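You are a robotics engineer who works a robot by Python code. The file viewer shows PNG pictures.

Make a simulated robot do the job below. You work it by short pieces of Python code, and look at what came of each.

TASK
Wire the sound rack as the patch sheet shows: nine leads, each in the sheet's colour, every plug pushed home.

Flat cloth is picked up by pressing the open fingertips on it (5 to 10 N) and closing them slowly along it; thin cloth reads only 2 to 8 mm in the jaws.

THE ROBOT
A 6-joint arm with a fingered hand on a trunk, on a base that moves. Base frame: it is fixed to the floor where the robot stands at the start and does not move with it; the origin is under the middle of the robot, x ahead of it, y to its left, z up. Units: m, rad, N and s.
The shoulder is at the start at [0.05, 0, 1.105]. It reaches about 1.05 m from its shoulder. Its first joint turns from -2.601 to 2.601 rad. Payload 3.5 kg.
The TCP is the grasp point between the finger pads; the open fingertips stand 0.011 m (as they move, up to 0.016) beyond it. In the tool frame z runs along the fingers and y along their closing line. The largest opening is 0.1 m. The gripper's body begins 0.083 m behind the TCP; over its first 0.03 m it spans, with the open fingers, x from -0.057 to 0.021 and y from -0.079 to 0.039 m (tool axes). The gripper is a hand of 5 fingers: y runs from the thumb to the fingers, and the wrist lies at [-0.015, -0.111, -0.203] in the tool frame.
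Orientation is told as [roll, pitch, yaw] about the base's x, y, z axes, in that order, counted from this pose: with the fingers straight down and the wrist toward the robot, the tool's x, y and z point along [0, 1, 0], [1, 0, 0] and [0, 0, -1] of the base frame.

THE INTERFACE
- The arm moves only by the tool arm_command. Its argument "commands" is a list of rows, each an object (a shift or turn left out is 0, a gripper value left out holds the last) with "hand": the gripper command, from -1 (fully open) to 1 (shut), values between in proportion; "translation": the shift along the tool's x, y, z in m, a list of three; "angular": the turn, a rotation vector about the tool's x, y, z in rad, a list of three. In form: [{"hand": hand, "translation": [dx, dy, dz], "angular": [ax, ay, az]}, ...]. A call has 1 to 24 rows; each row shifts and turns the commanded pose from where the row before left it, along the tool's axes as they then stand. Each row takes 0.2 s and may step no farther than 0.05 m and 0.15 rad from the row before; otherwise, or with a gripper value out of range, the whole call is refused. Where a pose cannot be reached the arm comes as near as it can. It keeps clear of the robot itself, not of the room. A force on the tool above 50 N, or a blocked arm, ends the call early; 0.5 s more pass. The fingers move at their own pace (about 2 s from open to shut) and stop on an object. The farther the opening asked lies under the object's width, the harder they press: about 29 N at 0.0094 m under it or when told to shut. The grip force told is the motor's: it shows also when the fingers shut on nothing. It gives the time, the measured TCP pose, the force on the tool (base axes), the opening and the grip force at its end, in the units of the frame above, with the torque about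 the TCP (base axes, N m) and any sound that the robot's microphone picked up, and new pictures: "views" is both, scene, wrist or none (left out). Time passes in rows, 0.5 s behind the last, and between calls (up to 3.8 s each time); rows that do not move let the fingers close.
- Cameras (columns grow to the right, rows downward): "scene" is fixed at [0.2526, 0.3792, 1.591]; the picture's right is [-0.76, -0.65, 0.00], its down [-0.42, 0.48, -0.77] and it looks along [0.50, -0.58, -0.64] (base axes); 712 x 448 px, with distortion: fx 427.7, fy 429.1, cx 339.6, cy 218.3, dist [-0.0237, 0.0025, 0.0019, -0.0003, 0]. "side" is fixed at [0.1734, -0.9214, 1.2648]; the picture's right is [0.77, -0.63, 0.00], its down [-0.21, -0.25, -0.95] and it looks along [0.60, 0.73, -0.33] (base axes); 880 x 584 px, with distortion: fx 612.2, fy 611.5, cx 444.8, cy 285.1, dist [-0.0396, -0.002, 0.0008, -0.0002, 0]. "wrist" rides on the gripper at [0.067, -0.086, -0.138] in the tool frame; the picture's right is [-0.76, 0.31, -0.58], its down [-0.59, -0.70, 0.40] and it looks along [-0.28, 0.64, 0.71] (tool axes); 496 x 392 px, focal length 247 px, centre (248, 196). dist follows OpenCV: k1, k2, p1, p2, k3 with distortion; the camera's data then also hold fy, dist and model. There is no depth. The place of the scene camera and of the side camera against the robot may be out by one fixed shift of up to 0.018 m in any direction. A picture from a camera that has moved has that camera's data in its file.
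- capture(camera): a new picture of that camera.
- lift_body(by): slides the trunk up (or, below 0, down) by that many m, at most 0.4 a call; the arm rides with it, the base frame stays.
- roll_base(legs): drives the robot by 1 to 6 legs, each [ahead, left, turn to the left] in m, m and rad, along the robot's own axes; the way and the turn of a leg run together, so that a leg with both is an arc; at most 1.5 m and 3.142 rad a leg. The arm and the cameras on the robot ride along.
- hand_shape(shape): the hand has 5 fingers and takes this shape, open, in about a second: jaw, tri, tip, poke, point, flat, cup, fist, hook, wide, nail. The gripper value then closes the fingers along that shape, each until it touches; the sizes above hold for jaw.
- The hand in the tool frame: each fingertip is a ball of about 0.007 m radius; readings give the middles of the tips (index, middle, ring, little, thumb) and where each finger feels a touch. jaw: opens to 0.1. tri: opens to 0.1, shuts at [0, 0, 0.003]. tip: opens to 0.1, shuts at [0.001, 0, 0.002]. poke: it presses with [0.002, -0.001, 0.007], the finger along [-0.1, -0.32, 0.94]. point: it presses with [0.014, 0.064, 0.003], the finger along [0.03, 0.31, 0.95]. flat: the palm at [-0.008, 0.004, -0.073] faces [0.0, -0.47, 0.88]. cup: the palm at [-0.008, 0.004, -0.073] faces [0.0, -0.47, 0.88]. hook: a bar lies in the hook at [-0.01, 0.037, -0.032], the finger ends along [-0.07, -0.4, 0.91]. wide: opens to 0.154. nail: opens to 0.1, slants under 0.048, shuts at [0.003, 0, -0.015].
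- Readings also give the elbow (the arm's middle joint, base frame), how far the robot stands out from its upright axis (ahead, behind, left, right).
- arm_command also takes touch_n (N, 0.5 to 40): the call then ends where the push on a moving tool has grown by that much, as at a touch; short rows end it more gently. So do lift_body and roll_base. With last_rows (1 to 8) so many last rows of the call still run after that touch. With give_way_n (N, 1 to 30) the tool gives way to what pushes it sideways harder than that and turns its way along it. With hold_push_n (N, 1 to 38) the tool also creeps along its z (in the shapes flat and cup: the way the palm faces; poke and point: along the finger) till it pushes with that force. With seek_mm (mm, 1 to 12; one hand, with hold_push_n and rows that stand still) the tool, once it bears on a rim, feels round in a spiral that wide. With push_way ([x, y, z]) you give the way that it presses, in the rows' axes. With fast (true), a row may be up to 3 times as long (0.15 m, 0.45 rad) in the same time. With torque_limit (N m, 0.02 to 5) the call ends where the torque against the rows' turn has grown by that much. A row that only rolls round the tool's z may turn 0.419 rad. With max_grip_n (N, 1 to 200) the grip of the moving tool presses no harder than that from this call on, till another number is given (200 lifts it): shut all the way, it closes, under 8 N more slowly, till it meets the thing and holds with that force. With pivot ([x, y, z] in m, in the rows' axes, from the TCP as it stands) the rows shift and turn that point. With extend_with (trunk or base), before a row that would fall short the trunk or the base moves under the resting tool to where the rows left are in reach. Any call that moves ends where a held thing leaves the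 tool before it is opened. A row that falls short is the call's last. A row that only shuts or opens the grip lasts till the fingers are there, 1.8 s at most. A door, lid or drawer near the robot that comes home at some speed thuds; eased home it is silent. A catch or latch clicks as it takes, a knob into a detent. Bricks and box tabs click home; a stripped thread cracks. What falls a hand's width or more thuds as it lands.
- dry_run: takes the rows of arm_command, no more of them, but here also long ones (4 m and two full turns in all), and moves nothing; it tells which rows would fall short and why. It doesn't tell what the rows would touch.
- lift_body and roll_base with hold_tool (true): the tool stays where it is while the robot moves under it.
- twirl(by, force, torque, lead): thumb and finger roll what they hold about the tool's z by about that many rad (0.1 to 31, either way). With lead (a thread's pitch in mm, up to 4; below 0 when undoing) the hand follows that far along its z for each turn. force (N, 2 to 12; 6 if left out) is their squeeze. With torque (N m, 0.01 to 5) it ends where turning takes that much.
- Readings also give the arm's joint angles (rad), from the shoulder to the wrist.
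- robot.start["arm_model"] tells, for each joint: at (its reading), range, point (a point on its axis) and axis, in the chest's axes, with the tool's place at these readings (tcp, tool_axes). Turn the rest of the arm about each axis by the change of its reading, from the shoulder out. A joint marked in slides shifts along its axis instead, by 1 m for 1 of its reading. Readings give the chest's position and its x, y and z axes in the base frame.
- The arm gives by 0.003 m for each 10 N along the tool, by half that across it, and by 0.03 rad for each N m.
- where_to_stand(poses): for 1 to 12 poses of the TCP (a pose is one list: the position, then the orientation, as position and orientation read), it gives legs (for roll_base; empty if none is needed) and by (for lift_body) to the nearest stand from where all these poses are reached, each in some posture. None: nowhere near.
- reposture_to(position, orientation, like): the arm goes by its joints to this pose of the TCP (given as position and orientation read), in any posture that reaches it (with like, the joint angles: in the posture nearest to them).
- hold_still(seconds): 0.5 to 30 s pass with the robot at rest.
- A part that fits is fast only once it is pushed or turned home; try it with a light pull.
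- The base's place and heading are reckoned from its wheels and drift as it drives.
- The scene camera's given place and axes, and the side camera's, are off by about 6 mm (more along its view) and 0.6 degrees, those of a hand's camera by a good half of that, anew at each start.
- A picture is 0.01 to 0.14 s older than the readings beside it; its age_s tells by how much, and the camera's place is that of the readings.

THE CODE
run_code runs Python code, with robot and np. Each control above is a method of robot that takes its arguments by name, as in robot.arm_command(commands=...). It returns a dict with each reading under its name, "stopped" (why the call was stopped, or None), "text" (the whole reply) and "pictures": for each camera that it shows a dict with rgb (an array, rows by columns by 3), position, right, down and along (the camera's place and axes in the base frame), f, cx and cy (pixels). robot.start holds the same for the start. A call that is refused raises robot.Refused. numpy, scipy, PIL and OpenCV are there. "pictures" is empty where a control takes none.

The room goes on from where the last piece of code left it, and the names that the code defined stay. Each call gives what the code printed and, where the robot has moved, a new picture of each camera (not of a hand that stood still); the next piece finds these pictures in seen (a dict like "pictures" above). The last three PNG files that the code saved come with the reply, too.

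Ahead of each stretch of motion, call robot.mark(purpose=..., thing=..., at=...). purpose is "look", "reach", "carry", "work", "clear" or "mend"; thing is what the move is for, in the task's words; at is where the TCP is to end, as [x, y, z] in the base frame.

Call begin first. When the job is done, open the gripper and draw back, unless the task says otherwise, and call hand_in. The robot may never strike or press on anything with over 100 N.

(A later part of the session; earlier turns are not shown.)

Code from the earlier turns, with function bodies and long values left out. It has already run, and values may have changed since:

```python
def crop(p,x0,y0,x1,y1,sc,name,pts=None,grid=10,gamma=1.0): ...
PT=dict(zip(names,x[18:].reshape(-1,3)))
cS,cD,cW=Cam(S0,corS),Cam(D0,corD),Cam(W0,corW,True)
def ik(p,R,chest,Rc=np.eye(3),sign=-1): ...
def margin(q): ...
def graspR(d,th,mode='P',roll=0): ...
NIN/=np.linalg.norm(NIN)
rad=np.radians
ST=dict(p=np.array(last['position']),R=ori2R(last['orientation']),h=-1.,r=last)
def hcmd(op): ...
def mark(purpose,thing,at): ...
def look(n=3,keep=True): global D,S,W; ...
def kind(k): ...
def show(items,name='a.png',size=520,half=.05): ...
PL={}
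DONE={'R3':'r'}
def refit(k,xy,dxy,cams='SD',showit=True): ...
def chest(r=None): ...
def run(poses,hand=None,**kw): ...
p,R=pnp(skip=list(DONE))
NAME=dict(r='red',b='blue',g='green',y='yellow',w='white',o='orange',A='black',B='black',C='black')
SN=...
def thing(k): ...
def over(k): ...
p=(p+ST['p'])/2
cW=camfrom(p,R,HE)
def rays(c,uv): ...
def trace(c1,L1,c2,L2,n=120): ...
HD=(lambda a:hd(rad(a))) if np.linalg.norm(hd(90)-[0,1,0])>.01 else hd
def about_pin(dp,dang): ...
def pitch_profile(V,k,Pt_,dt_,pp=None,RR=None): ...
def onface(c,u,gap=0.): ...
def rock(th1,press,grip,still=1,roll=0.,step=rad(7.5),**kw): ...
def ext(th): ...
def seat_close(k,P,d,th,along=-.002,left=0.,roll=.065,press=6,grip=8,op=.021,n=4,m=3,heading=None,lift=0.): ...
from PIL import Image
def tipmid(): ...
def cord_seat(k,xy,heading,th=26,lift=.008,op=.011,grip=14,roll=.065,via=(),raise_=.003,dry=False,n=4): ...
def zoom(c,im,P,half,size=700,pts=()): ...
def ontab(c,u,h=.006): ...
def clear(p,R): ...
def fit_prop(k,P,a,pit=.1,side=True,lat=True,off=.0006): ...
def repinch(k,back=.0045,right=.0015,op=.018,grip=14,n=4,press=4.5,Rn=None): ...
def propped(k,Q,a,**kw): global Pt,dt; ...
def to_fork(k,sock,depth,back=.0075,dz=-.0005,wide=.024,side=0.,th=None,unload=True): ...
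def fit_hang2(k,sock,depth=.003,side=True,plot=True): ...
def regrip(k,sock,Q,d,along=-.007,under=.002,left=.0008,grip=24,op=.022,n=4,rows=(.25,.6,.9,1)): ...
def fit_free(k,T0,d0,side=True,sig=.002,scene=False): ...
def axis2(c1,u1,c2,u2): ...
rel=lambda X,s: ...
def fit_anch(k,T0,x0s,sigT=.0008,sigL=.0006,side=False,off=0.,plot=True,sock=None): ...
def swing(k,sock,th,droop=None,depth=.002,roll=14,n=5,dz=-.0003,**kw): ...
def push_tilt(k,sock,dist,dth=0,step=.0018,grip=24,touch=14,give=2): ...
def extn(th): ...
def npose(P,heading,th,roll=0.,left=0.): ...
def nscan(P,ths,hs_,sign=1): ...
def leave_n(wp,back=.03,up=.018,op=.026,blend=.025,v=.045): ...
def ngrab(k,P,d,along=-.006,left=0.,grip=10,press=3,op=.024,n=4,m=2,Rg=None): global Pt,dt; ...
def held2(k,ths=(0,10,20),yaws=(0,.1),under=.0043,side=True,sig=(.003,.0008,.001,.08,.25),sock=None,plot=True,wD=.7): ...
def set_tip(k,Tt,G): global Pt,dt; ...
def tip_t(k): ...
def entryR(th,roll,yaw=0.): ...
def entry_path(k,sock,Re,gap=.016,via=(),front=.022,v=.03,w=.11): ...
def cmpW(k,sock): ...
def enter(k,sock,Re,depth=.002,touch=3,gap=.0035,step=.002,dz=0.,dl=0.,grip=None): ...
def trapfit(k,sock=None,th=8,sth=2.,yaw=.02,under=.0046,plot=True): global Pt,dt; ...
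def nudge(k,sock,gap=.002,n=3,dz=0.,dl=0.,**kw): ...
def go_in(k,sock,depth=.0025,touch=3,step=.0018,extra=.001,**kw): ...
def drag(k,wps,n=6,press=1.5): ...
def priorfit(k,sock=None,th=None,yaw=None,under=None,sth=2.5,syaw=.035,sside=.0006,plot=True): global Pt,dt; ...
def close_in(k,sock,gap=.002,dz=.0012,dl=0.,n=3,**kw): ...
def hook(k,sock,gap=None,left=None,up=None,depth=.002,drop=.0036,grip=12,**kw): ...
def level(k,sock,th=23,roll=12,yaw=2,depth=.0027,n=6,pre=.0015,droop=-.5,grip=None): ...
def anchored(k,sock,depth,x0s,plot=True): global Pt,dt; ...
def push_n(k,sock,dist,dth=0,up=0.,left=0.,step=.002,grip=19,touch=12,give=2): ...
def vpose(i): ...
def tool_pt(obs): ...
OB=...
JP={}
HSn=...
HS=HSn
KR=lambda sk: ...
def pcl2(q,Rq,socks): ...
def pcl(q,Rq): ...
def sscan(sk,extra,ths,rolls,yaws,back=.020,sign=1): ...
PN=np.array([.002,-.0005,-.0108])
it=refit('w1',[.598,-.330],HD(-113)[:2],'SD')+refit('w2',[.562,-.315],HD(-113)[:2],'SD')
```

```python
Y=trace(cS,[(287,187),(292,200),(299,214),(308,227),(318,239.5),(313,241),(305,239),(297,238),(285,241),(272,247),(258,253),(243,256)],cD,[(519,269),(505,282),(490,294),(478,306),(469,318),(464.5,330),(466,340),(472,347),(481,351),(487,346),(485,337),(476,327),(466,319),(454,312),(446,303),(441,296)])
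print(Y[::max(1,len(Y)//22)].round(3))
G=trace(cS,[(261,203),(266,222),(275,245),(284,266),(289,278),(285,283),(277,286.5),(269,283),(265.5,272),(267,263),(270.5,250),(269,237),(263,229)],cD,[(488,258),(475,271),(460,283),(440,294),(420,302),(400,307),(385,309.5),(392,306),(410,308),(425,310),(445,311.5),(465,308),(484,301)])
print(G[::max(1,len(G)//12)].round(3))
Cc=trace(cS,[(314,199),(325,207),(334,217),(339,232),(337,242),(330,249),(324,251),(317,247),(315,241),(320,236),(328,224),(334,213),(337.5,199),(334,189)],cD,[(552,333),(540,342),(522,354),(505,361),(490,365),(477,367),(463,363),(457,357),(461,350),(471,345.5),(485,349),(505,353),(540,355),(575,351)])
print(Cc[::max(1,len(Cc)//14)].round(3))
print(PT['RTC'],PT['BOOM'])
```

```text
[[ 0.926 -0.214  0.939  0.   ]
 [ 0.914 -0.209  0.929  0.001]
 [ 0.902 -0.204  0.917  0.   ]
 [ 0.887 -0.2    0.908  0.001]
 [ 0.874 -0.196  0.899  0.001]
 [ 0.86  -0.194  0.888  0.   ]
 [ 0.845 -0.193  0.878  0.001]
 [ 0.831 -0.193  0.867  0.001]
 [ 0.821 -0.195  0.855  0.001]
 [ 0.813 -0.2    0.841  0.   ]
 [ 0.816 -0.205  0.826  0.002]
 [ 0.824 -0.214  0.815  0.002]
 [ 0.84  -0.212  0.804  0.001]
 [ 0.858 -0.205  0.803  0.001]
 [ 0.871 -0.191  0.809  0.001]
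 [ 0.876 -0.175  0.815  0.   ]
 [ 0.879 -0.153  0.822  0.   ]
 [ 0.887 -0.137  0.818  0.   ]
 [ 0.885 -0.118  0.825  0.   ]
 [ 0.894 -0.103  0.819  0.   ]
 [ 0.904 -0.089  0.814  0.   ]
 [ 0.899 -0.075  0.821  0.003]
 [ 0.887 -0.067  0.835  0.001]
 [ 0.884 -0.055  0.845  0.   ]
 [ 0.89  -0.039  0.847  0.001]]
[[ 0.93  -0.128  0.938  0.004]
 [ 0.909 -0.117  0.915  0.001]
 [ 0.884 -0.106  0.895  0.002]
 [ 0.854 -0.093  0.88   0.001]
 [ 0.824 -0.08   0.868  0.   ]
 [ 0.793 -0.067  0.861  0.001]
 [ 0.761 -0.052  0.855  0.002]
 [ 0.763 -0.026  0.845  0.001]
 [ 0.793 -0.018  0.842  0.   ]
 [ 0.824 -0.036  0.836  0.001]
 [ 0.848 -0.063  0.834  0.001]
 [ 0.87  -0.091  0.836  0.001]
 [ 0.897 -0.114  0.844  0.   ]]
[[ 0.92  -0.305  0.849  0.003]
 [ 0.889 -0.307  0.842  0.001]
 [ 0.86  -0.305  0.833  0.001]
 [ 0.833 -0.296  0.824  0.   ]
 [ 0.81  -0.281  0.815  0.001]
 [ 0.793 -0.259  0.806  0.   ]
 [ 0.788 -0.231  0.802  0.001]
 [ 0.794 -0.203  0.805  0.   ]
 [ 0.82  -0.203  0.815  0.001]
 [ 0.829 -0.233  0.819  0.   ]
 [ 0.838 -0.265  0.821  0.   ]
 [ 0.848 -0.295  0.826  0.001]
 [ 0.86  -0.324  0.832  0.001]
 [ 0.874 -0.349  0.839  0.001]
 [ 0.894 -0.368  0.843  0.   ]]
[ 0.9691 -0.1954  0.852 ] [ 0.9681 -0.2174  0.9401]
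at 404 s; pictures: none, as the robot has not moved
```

```python
import inspect
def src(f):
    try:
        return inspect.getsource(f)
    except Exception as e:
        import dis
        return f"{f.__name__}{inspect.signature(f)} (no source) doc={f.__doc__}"
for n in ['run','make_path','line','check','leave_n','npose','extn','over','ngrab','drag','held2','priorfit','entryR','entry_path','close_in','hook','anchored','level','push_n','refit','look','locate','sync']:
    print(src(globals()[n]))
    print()
```

```text
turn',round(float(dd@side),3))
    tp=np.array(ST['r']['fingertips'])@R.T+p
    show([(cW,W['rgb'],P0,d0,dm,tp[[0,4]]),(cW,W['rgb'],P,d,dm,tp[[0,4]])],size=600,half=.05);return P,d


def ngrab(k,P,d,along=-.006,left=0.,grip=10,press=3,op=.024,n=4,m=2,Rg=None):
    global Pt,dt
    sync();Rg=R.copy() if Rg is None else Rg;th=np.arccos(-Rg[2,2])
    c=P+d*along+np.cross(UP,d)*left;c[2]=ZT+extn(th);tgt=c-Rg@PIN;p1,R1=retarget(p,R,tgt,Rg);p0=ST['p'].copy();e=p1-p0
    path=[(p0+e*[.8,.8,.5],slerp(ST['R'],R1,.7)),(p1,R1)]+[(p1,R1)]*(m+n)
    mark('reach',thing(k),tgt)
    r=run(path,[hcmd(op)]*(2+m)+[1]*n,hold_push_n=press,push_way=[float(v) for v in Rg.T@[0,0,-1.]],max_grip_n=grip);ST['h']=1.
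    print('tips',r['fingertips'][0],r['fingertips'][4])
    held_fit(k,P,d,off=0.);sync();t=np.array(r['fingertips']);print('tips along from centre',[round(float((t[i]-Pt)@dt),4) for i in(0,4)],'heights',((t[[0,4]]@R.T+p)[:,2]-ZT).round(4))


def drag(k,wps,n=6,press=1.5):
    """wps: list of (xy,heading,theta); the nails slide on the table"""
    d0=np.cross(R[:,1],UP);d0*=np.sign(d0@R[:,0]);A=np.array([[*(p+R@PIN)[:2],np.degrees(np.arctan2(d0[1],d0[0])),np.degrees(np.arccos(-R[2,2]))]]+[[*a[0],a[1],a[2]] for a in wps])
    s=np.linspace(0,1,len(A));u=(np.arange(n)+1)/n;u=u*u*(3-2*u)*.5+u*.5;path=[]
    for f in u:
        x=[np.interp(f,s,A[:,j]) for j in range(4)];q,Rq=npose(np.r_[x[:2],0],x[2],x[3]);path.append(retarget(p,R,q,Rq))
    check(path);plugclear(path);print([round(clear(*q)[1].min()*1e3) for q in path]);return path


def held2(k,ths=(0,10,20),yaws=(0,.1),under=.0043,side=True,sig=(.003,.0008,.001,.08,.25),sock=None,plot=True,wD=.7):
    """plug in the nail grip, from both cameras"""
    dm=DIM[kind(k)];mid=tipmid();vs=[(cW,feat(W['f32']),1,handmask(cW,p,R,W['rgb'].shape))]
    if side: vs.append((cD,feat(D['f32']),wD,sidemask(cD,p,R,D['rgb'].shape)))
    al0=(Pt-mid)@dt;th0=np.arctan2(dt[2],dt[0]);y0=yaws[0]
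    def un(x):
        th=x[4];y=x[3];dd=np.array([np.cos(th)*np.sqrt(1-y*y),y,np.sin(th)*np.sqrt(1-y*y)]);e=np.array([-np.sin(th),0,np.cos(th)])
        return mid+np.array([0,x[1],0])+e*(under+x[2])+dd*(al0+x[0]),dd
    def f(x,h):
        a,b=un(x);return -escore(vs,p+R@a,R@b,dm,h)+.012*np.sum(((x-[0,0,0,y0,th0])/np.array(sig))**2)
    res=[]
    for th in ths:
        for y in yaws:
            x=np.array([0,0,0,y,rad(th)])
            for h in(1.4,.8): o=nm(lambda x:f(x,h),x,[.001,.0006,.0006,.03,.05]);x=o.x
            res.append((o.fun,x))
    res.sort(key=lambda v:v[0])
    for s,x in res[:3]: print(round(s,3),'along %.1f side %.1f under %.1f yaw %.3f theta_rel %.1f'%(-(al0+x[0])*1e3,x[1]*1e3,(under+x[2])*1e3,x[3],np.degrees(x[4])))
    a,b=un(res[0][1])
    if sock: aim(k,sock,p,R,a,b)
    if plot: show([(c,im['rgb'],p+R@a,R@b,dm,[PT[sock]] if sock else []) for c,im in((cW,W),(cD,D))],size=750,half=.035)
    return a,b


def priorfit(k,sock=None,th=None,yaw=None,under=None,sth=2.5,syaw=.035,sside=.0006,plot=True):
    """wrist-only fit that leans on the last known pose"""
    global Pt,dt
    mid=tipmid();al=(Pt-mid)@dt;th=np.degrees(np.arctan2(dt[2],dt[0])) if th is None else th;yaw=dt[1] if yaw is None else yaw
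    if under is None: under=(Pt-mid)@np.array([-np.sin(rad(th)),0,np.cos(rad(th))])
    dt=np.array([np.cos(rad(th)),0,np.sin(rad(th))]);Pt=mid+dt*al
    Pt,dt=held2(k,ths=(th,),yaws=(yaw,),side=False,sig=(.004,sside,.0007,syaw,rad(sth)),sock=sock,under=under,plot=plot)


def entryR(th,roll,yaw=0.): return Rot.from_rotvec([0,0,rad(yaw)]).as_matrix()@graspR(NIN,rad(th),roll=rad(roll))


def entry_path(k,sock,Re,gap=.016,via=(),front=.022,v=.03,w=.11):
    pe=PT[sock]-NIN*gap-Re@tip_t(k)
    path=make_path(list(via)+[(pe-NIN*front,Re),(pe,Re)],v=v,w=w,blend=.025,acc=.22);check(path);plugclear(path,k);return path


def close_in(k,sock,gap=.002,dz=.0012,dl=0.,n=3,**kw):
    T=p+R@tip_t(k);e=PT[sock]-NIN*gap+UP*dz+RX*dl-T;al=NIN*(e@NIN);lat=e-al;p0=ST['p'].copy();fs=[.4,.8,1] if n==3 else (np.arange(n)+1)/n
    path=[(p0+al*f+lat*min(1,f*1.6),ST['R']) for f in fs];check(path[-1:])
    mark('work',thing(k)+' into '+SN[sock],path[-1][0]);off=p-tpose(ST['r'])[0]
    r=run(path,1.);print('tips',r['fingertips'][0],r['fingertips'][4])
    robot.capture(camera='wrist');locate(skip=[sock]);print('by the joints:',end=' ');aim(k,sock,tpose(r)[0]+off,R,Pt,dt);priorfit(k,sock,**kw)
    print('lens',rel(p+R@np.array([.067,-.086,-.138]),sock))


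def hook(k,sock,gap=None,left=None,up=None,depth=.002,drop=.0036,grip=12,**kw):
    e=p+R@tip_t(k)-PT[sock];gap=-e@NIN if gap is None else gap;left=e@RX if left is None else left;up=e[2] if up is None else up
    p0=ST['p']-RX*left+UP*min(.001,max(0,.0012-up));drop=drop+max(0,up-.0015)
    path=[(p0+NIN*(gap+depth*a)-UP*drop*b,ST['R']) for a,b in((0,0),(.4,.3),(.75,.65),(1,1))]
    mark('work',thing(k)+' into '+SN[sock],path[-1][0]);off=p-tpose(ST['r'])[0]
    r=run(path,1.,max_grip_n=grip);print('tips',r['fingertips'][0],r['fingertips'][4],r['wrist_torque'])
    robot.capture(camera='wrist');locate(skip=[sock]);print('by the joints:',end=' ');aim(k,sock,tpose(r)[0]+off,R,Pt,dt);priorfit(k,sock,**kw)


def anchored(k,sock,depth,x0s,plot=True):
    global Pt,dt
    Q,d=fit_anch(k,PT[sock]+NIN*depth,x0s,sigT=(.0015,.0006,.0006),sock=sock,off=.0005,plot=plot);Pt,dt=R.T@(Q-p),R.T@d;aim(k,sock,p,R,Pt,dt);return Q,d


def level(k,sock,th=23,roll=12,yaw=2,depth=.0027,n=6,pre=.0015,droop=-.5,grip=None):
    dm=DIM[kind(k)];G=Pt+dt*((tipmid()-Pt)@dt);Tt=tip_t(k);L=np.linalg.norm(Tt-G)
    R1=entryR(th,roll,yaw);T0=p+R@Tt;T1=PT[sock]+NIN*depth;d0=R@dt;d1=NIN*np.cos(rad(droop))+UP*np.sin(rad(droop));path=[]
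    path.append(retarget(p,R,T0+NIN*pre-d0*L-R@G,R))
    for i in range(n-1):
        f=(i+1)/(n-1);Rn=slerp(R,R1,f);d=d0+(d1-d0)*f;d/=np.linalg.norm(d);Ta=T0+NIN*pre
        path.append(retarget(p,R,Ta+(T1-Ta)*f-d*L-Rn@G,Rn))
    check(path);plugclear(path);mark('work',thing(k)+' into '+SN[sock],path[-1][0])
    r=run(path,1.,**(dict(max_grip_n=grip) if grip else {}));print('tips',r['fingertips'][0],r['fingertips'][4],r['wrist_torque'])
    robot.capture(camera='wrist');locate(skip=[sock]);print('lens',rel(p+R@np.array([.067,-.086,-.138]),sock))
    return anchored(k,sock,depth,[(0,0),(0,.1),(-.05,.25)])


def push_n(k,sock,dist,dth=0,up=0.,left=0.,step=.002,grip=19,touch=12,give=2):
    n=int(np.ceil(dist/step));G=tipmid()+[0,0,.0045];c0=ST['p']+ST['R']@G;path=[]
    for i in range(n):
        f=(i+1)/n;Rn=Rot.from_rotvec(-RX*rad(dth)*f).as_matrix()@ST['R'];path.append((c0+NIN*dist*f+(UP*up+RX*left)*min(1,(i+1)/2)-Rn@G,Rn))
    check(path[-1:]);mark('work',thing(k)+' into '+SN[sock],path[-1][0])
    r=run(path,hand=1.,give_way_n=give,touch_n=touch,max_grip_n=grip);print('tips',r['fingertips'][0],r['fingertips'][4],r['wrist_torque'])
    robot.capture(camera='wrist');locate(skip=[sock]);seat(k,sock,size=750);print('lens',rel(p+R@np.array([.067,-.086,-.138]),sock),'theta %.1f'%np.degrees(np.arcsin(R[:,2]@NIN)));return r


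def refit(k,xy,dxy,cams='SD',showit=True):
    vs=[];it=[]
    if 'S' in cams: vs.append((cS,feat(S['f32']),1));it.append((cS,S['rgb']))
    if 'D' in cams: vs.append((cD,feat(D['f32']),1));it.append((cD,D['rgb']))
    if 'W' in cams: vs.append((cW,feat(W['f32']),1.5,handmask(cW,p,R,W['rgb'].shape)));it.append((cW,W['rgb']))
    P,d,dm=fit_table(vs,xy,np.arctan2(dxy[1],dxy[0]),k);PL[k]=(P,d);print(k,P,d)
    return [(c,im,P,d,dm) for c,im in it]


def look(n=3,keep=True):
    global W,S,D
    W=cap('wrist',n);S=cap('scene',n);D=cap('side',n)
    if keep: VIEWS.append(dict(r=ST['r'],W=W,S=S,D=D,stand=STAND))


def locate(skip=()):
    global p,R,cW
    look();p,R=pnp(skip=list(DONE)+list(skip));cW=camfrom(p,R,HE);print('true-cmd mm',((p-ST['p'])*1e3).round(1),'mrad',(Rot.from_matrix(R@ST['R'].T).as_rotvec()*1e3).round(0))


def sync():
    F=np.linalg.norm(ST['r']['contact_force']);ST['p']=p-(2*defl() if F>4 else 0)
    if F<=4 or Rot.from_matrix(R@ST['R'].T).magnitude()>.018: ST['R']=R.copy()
at 404 s; pictures: none, as the robot has not moved
```

```python
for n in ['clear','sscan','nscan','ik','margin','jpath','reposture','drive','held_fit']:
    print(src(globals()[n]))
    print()
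look(keep=False)
Image.fromarray(S['rgb']).resize((1424,896),Image.BICUBIC).save('s.png')
Image.fromarray(D['rgb']).resize((1760,1168),Image.BICUBIC).save('d.png')
Image.fromarray(W['rgb']).resize((992,784),Image.BICUBIC).save('w.png')
```

```text
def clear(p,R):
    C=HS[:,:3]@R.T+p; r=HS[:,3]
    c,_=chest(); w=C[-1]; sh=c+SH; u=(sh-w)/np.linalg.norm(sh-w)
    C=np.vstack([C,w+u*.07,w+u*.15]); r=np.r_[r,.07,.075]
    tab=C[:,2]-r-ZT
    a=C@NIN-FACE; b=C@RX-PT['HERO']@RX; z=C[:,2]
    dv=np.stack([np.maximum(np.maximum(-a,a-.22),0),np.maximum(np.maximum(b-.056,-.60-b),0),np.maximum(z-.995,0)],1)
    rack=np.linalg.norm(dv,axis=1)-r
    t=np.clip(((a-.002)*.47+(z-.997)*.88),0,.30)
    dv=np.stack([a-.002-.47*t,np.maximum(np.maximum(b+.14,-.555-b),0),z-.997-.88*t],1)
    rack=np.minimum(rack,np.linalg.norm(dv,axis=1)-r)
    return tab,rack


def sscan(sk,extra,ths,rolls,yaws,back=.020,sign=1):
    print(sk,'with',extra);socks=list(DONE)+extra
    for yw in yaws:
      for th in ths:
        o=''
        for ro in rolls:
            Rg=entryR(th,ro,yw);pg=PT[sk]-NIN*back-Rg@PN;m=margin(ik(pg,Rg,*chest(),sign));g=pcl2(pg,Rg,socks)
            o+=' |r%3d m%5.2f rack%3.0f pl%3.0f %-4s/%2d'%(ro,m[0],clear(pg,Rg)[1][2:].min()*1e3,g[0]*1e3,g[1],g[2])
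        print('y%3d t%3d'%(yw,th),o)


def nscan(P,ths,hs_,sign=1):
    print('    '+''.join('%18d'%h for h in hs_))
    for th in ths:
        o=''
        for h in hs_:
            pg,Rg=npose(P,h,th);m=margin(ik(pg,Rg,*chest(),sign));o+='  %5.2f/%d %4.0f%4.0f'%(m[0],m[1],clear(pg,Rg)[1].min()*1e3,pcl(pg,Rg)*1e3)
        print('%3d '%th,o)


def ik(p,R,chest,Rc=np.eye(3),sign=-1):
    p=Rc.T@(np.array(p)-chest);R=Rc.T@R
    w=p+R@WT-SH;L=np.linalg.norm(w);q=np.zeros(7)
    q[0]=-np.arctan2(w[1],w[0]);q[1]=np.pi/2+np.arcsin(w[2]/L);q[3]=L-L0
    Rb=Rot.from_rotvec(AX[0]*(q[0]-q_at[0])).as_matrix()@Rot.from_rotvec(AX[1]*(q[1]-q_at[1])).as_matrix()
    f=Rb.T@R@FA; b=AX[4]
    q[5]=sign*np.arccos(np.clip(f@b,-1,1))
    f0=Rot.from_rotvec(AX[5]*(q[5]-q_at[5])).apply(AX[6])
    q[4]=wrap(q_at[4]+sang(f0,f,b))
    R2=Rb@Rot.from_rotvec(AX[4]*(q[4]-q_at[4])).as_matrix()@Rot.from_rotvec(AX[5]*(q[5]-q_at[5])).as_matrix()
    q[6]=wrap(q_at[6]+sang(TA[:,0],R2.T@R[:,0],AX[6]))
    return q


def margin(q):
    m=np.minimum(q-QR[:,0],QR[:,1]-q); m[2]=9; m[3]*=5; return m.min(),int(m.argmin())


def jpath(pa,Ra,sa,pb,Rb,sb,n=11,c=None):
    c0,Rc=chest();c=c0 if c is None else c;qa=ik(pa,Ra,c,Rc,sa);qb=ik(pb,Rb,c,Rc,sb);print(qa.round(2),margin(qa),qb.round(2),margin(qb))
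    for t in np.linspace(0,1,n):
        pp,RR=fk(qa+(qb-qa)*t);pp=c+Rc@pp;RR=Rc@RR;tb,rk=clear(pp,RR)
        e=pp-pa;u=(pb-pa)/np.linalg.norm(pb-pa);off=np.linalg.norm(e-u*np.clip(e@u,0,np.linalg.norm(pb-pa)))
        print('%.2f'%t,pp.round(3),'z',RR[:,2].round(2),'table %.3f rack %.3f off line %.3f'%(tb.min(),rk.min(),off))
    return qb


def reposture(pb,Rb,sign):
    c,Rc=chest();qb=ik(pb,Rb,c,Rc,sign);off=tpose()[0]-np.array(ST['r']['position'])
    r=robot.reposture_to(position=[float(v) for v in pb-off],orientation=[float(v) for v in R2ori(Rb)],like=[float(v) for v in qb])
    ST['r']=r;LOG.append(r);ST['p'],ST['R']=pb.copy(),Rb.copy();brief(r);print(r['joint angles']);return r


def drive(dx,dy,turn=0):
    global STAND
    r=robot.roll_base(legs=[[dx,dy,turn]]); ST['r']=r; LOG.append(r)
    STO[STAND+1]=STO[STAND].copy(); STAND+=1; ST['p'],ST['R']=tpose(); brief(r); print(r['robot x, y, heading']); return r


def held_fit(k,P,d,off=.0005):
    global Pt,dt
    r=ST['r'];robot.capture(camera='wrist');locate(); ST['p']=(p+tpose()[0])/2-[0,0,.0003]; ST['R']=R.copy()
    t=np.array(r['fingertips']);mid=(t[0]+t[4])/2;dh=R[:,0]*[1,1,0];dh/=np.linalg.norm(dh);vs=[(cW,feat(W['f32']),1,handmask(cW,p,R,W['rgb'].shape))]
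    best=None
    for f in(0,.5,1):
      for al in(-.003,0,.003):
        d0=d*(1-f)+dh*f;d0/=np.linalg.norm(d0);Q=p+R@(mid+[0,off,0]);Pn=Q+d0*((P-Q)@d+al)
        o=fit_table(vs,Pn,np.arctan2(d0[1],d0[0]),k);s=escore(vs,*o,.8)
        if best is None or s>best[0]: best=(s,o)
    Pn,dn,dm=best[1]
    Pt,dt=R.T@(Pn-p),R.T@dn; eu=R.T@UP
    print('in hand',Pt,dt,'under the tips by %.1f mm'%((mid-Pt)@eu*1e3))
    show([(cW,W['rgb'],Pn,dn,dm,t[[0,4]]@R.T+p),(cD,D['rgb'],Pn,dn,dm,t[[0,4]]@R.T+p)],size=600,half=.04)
at 404 s; pictures: s.png, d.png, w.png
```

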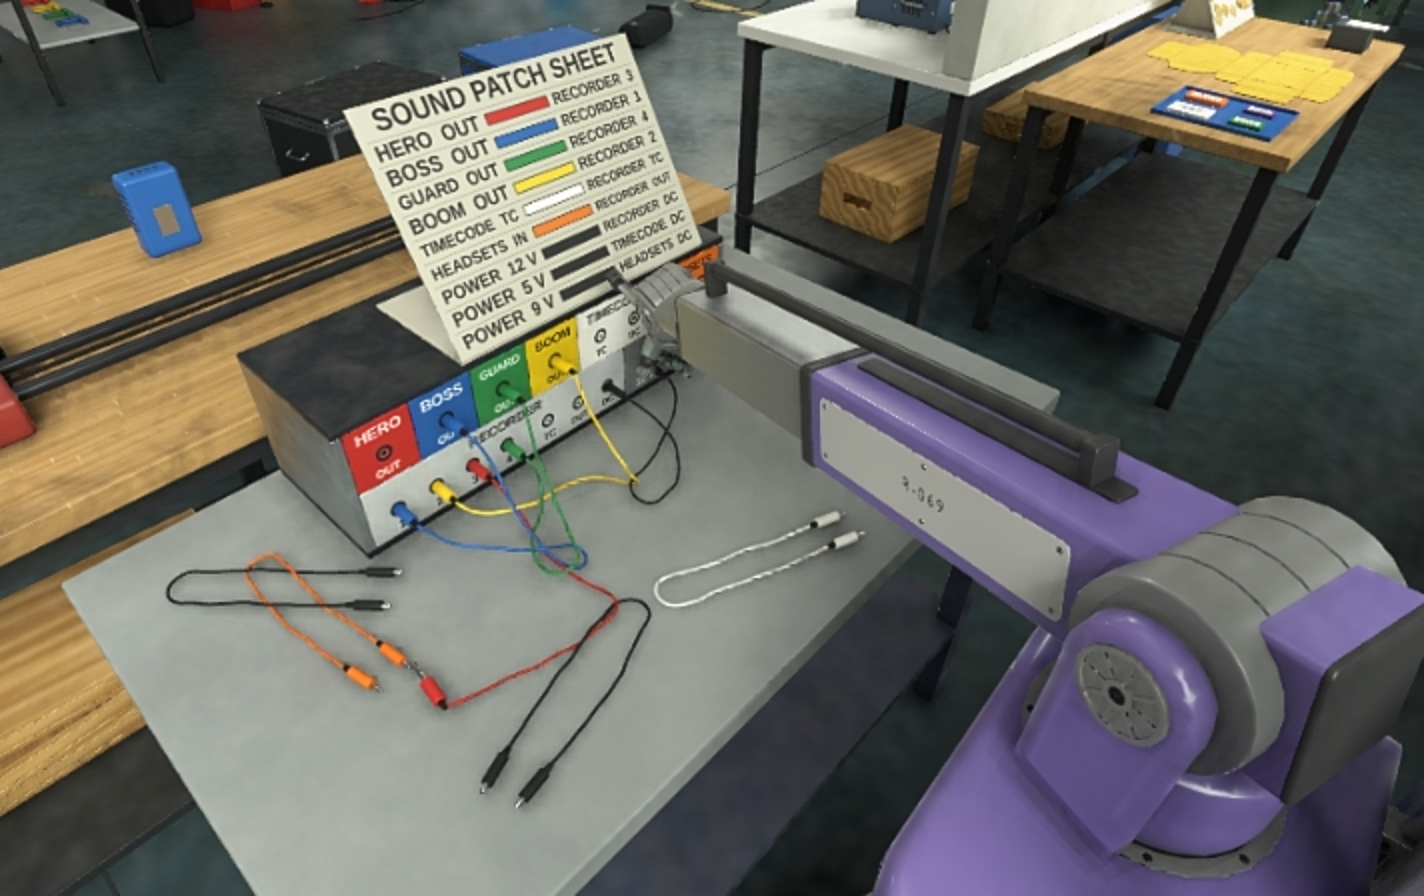

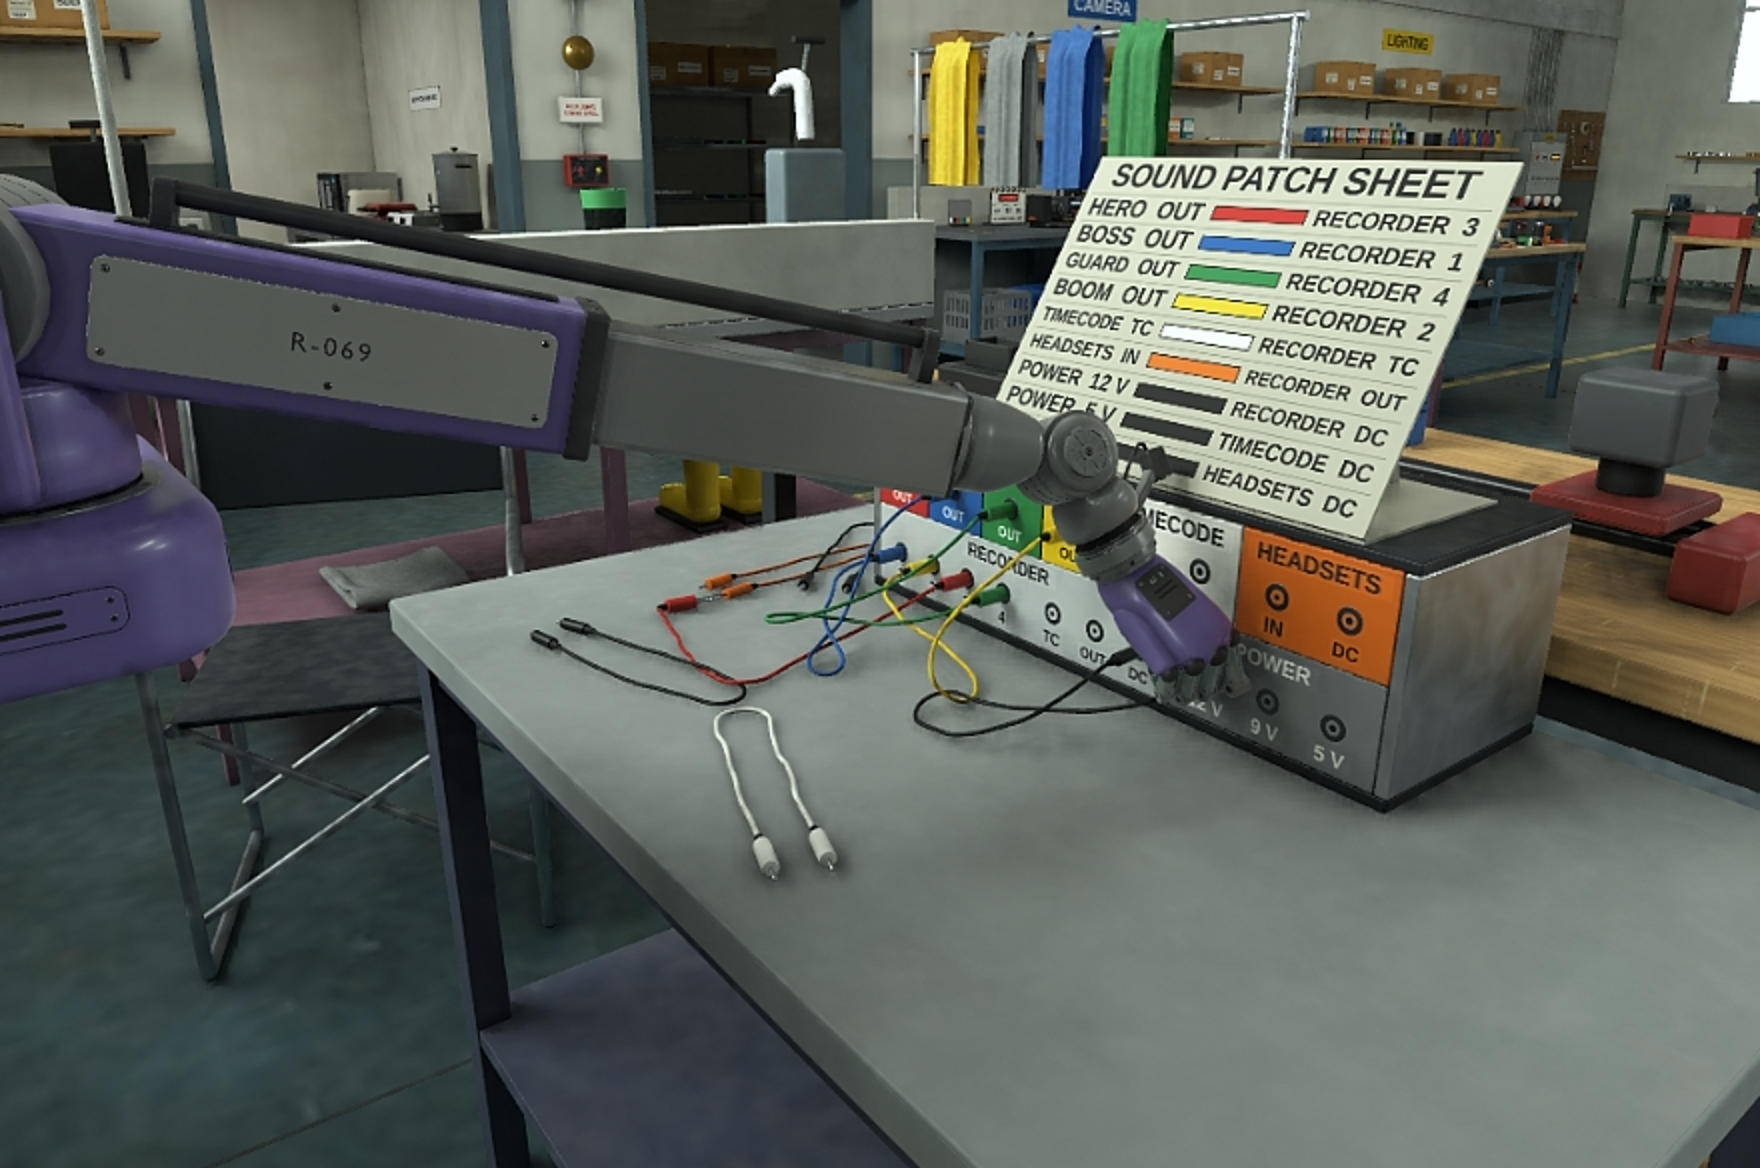

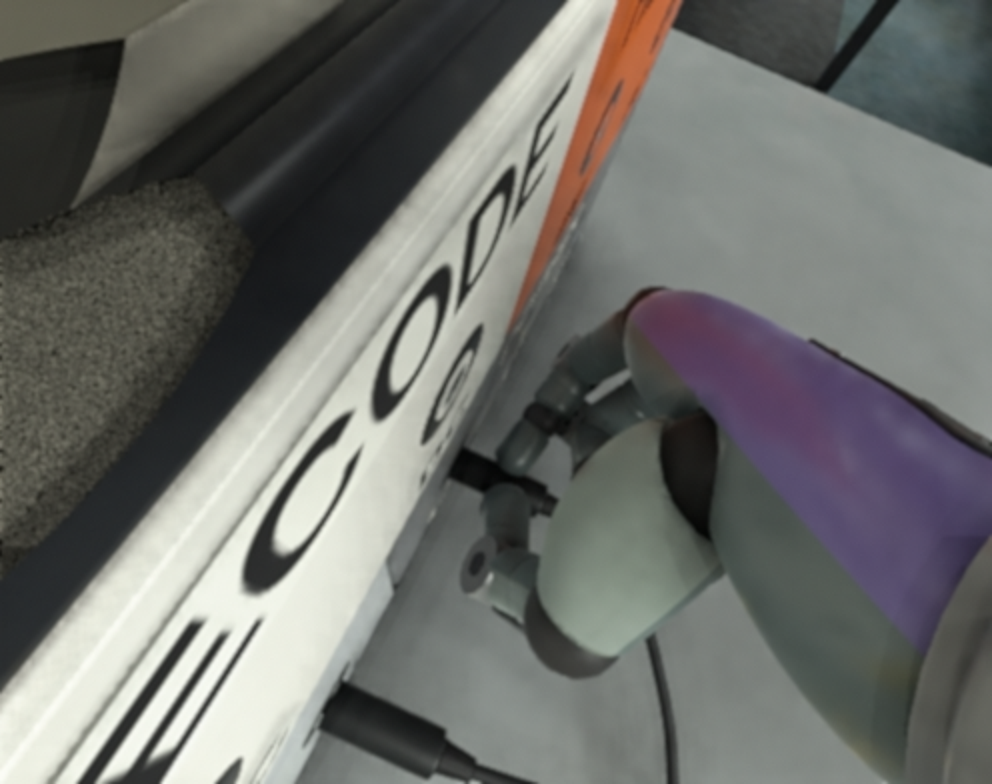

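```python
it=refit('w1',PL['w1'][0][:2],PL['w1'][1][:2])+refit('w2',PL['w2'][0][:2],PL['w2'][1][:2]);show(it,size=450,half=.04)
P,d=PL['w1'];print(np.degrees(np.arctan2(d[1],d[0])))
nscan(P-d*.0065,[8,10,12,14],[-92,-96,-100,-104,-108])
np.set_printoptions(linewidth=200)
print(Y[::8].round(3));print(G[::8].round(3))
print(HS.round(3))
print(p,ST['p'],ST['r']['contact_force'])
```

```text
w1 [ 0.5986 -0.3299  0.8067] [-0.3887 -0.9214  0.    ]
w2 [ 0.5618 -0.3147  0.8067] [-0.3756 -0.9268  0.    ]
-112.87215135349075
                   -92               -96              -100              -104              -108
  8     0.07/4  204 180   0.03/4  201 180   0.00/4  199 181  -0.03/4  197 183  -0.07/4  196 185
 10     0.09/4  204 178   0.06/4  201 177   0.02/4  198 177  -0.01/4  196 179  -0.04/4  194 181
 12     0.11/4  204 176   0.08/4  200 174   0.05/4  197 174   0.01/4  194 175  -0.02/4  192 176
 14     0.13/4  204 174   0.10/4  200 172   0.07/4  196 171   0.04/4  193 171   0.00/4  191 172
[[ 0.926 -0.214  0.939  0.   ]
 [ 0.91  -0.208  0.925  0.001]
 [ 0.892 -0.202  0.911  0.001]
 [ 0.874 -0.196  0.899  0.001]
 [ 0.855 -0.193  0.885  0.   ]
 [ 0.836 -0.193  0.871  0.001]
 [ 0.821 -0.195  0.855  0.001]
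 [ 0.812 -0.202  0.836  0.001]
 [ 0.821 -0.211  0.818  0.004]
 [ 0.84  -0.212  0.804  0.001]
 [ 0.864 -0.201  0.805  0.   ]
 [ 0.877 -0.18   0.812  0.   ]
 [ 0.879 -0.153  0.822  0.   ]
 [ 0.887 -0.13   0.82   0.   ]
 [ 0.891 -0.108  0.822  0.   ]
 [ 0.904 -0.089  0.814  0.   ]
 [ 0.895 -0.072  0.825  0.003]
 [ 0.882 -0.06   0.844  0.   ]
 [ 0.89  -0.039  0.847  0.001]]
[[ 0.93  -0.128  0.938  0.004]
 [ 0.913 -0.12   0.92   0.   ]
 [ 0.894 -0.11   0.903  0.001]
 [ 0.872 -0.101  0.889  0.001]
 [ 0.848 -0.091  0.877  0.001]
 [ 0.824 -0.08   0.868  0.   ]
 [ 0.798 -0.069  0.861  0.001]
 [ 0.774 -0.058  0.857  0.   ]
 [ 0.757 -0.041  0.852  0.001]
 [ 0.767 -0.022  0.843  0.001]
 [ 0.793 -0.018  0.842  0.   ]
 [ 0.817 -0.032  0.836  0.002]
 [ 0.839 -0.051  0.833  0.001]
 [ 0.857 -0.074  0.833  0.   ]
 [ 0.875 -0.097  0.838  0.001]
 [ 0.897 -0.114  0.844  0.   ]
 [ 0.926 -0.122  0.851  0.002]]
[[ 0.004  0.01  -0.015  0.008]
 [ 0.004 -0.011 -0.015  0.008]
 [ 0.003  0.025 -0.024  0.008]
 [ 0.002  0.042 -0.035  0.009]
 [ 0.006  0.034 -0.056  0.008]
 [ 0.011  0.026 -0.077  0.011]
 [-0.014  0.032 -0.035  0.009]
 [-0.031  0.021 -0.037  0.009]
 [-0.047  0.012 -0.045  0.008]
 [-0.01   0.032 -0.077  0.011]
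 [-0.032  0.028 -0.079  0.011]
 [-0.05   0.019 -0.08   0.01 ]
 [ 0.001 -0.033 -0.022  0.011]
 [-0.002 -0.043 -0.052  0.012]
 [ 0.003 -0.037 -0.072  0.017]
 [ 0.007 -0.029 -0.094  0.015]
 [ 0.071 -0.094 -0.147  0.014]
 [ 0.005  0.002 -0.098  0.017]
 [-0.04   0.    -0.1    0.018]
 [-0.015 -0.005 -0.105  0.025]
 [-0.015 -0.04  -0.122  0.028]
 [-0.015 -0.068 -0.14   0.033]
 [ 0.04  -0.083 -0.143  0.008]
 [-0.008 -0.014 -0.04   0.008]
 [-0.023 -0.018 -0.047  0.008]
 [-0.032 -0.017 -0.055  0.008]
 [-0.015 -0.111 -0.203  0.048]]
[ 0.9455 -0.3771  0.8424] [ 0.9521 -0.377   0.8414] [-18.0, 0.3, 1.0]
at 404 s; pictures: a.png
```

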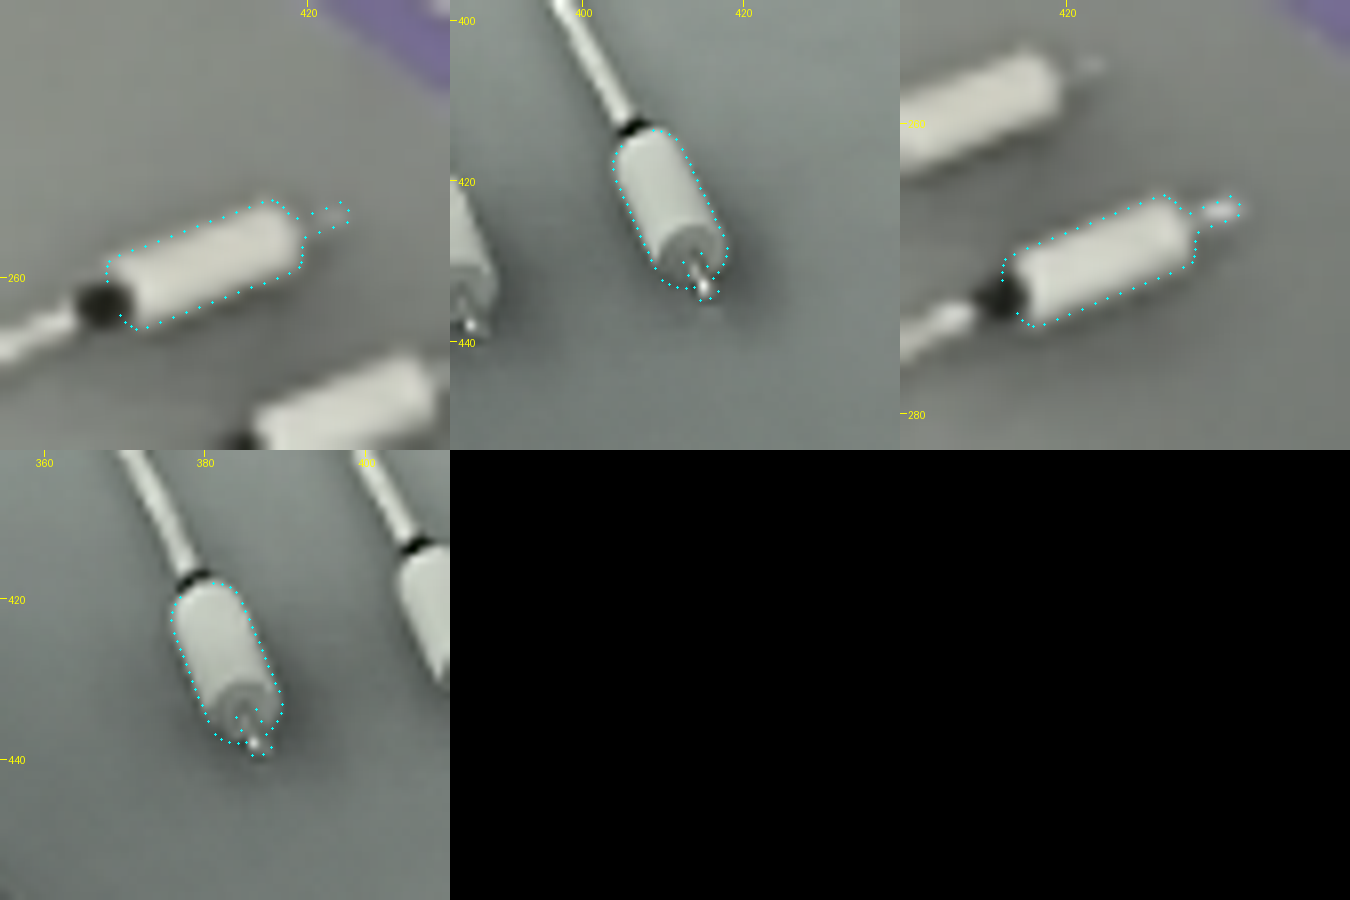

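```python
def thing(k): return f"{NAME[k[0]]} lead, {'second' if k[0] in [v[0] for v in DONE.values()] else 'first'} plug"
print(DONE,NAME)
P,d=PL['w1'];pg,Rg=npose(P-d*.0065,-100,12)
hov=pg+[0,0,.011]
Rm=graspR(HD(-45),rad(18),roll=rad(5))
path=leave_n([(np.array([.80,-.38,.895]),Rm),(hov+[.01,0,.035],Rg),(hov,Rg)],op=.026)
print(len(path));print(np.array([q[0] for q in path]).round(3))
```

```text
{'R3': 'r', 'R2': 'y', 'BOOM': 'y', 'R4': 'g', 'GUARD': 'g', 'BOSS': 'b', 'R1': 'b', 'RDC': 'C', 'P12': 'C'} {'r': 'red', 'b': 'blue', 'g': 'green', 'y': 'yellow', 'w': 'white', 'o': 'orange', 'A': 'black', 'B': 'black', 'C': 'black'}
18 rows; margin 0.047 (joint 4, row 17) max step [0.02 0.03 0.   0.02 0.07 0.1  0.15] end [ 0.43  1.23  0.    0.13  2.82  1.82 -0.17] | table 0.015 (17, 12) rack 0.019 (0, 0)
gap to seated plugs 0.040, pin to rack 9.000
21
[[ 0.948 -0.377  0.842]
 [ 0.945 -0.377  0.842]
 [ 0.945 -0.377  0.842]
 [ 0.935 -0.377  0.848]
 [ 0.918 -0.376  0.858]
 [ 0.901 -0.376  0.864]
 [ 0.883 -0.377  0.87 ]
 [ 0.864 -0.378  0.876]
 [ 0.845 -0.378  0.881]
 [ 0.826 -0.379  0.887]
 [ 0.807 -0.38   0.893]
 [ 0.784 -0.375  0.89 ]
 [ 0.758 -0.368  0.883]
 [ 0.732 -0.36   0.875]
 [ 0.706 -0.352  0.867]
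 [ 0.68  -0.344  0.86 ]
 [ 0.654 -0.337  0.852]
 [ 0.628 -0.329  0.845]
 [ 0.611 -0.324  0.834]
 [ 0.604 -0.324  0.815]
 [ 0.601 -0.324  0.804]]
at 404 s; pictures: none, as the robot has not moved
```

```python
mark('clear','black lead, second plug',path[4][0])
r=run(path[:5],[1.,hcmd(.026),hcmd(.026),hcmd(.026),hcmd(.026)],max_grip_n=16) if False else None
h=hcmd(.026)
r=run(path[:3],[1.,h,h],max_grip_n=16)
print(r['fingertips'][0],r['fingertips'][4])
if not r['stopped']:
    mark('reach',thing('w1'),hov)
    r=run(path[3:],h);ST['h']=h
    P,d=over('w1')
```

```text
t 405.1 stop: - | p [ 0.9454 -0.3753  0.8415] err [ 0.8  1.8 -0.9] F [-0.9, 0.6, -0.6] open 0.0121 grip 0.0
[0.0038, 0.0121, -0.0151] [0.0004, -0.015, -0.0141]
t 409.3 stop: - | p [ 0.6014 -0.3237  0.8028] err [ 0.7  0.1 -1.6] F [-0.5, 0.5, 0.5] open 0.0269 grip 0.2
no rings
true-cmd mm [ 0.7  0.1 -1.6] mrad [-4.  1.  1.]
planned plug from pinch along/left/up mm [  6.9  -0.6 -11.7] turn 0.0
seen plug from pinch along/left/up mm [  6.4   0.1 -11.7] turn 0.007
at 409 s; pictures: scene, wrist, side, a.png
```

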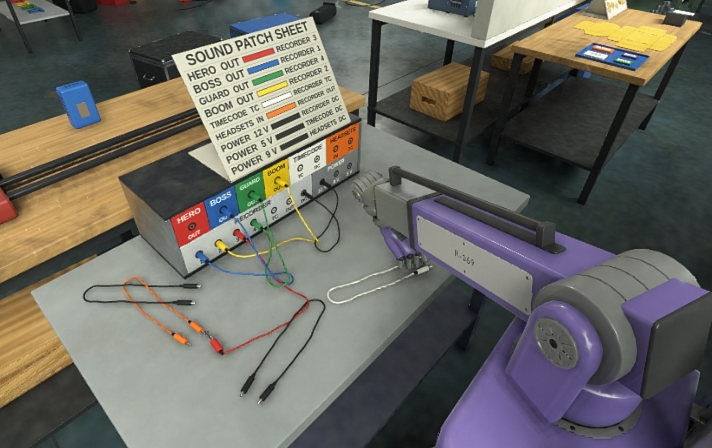

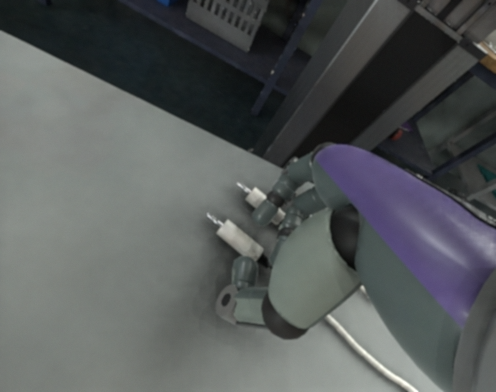

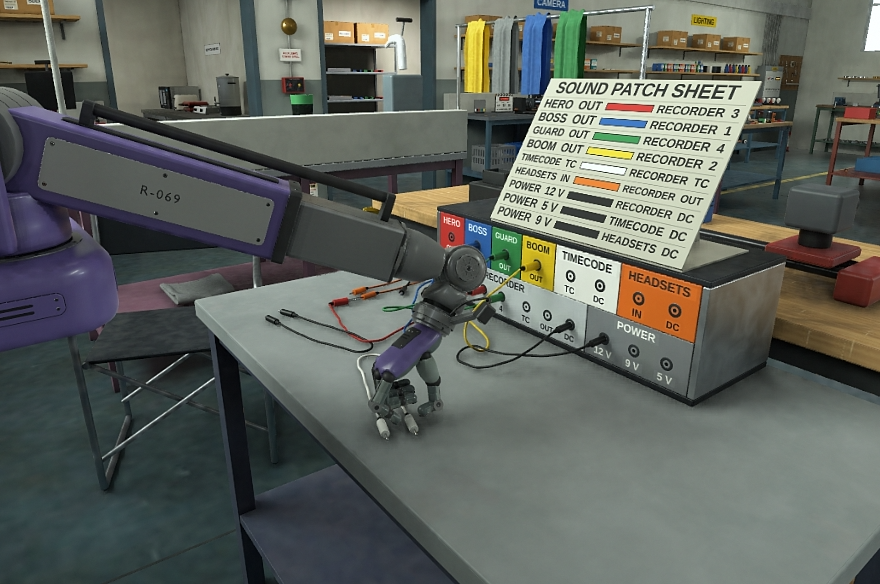

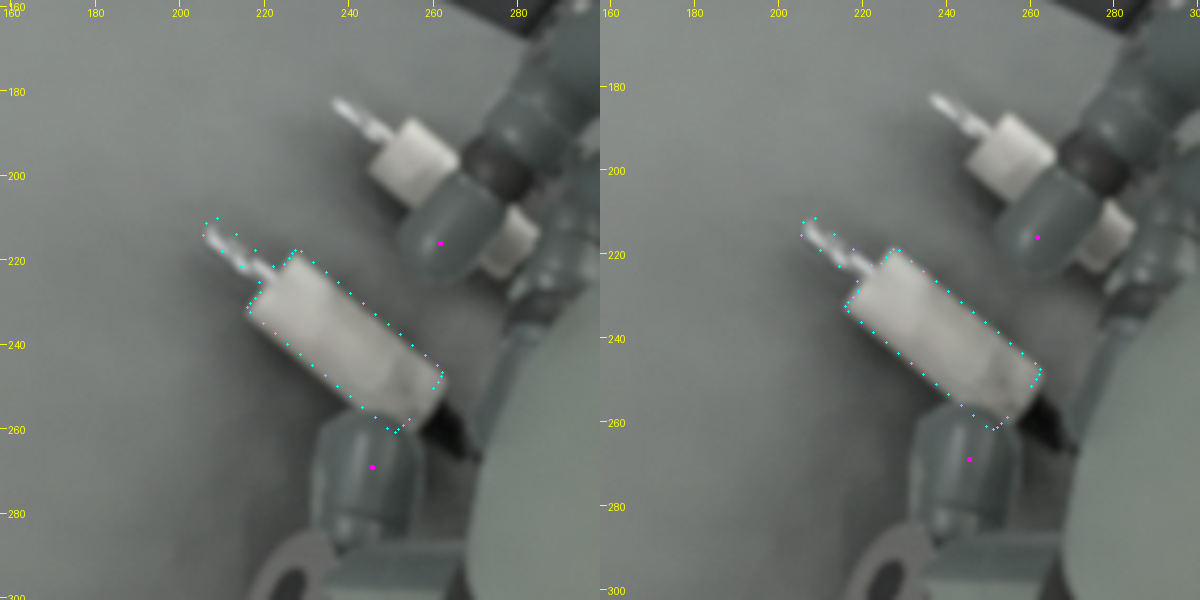

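```python
ngrab('w1',P,d,along=-.0065,grip=16,op=.026,n=5)
```

```text
t 411.7 stop: - | p [ 0.601  -0.3237  0.7927] err [-0.5 -0.1 -0.7] F [1.0, -0.8, 1.7] open 0.0069 grip 8.6
    mean force: [-0.05, -0.17, 3.27]
    touch: [[0.0082, 0.0055, -0.0162], -, -, -, [0.005, -0.0065, -0.0122]]
tips [0.0091, 0.0093, -0.0167] [0.003, -0.0122, -0.0167]
no rings
true-cmd mm [-0.5 -0.1 -0.7] mrad [ 0.  0. -0.]
in hand [ 0.0103 -0.0011 -0.0121] [ 0.974  -0.0839  0.2106] under the tips by 3.6 mm
tips along from centre [-0.003, -0.0071] heights [0.0106 0.0094]
at 412 s; pictures: scene, wrist, side, a.png
```

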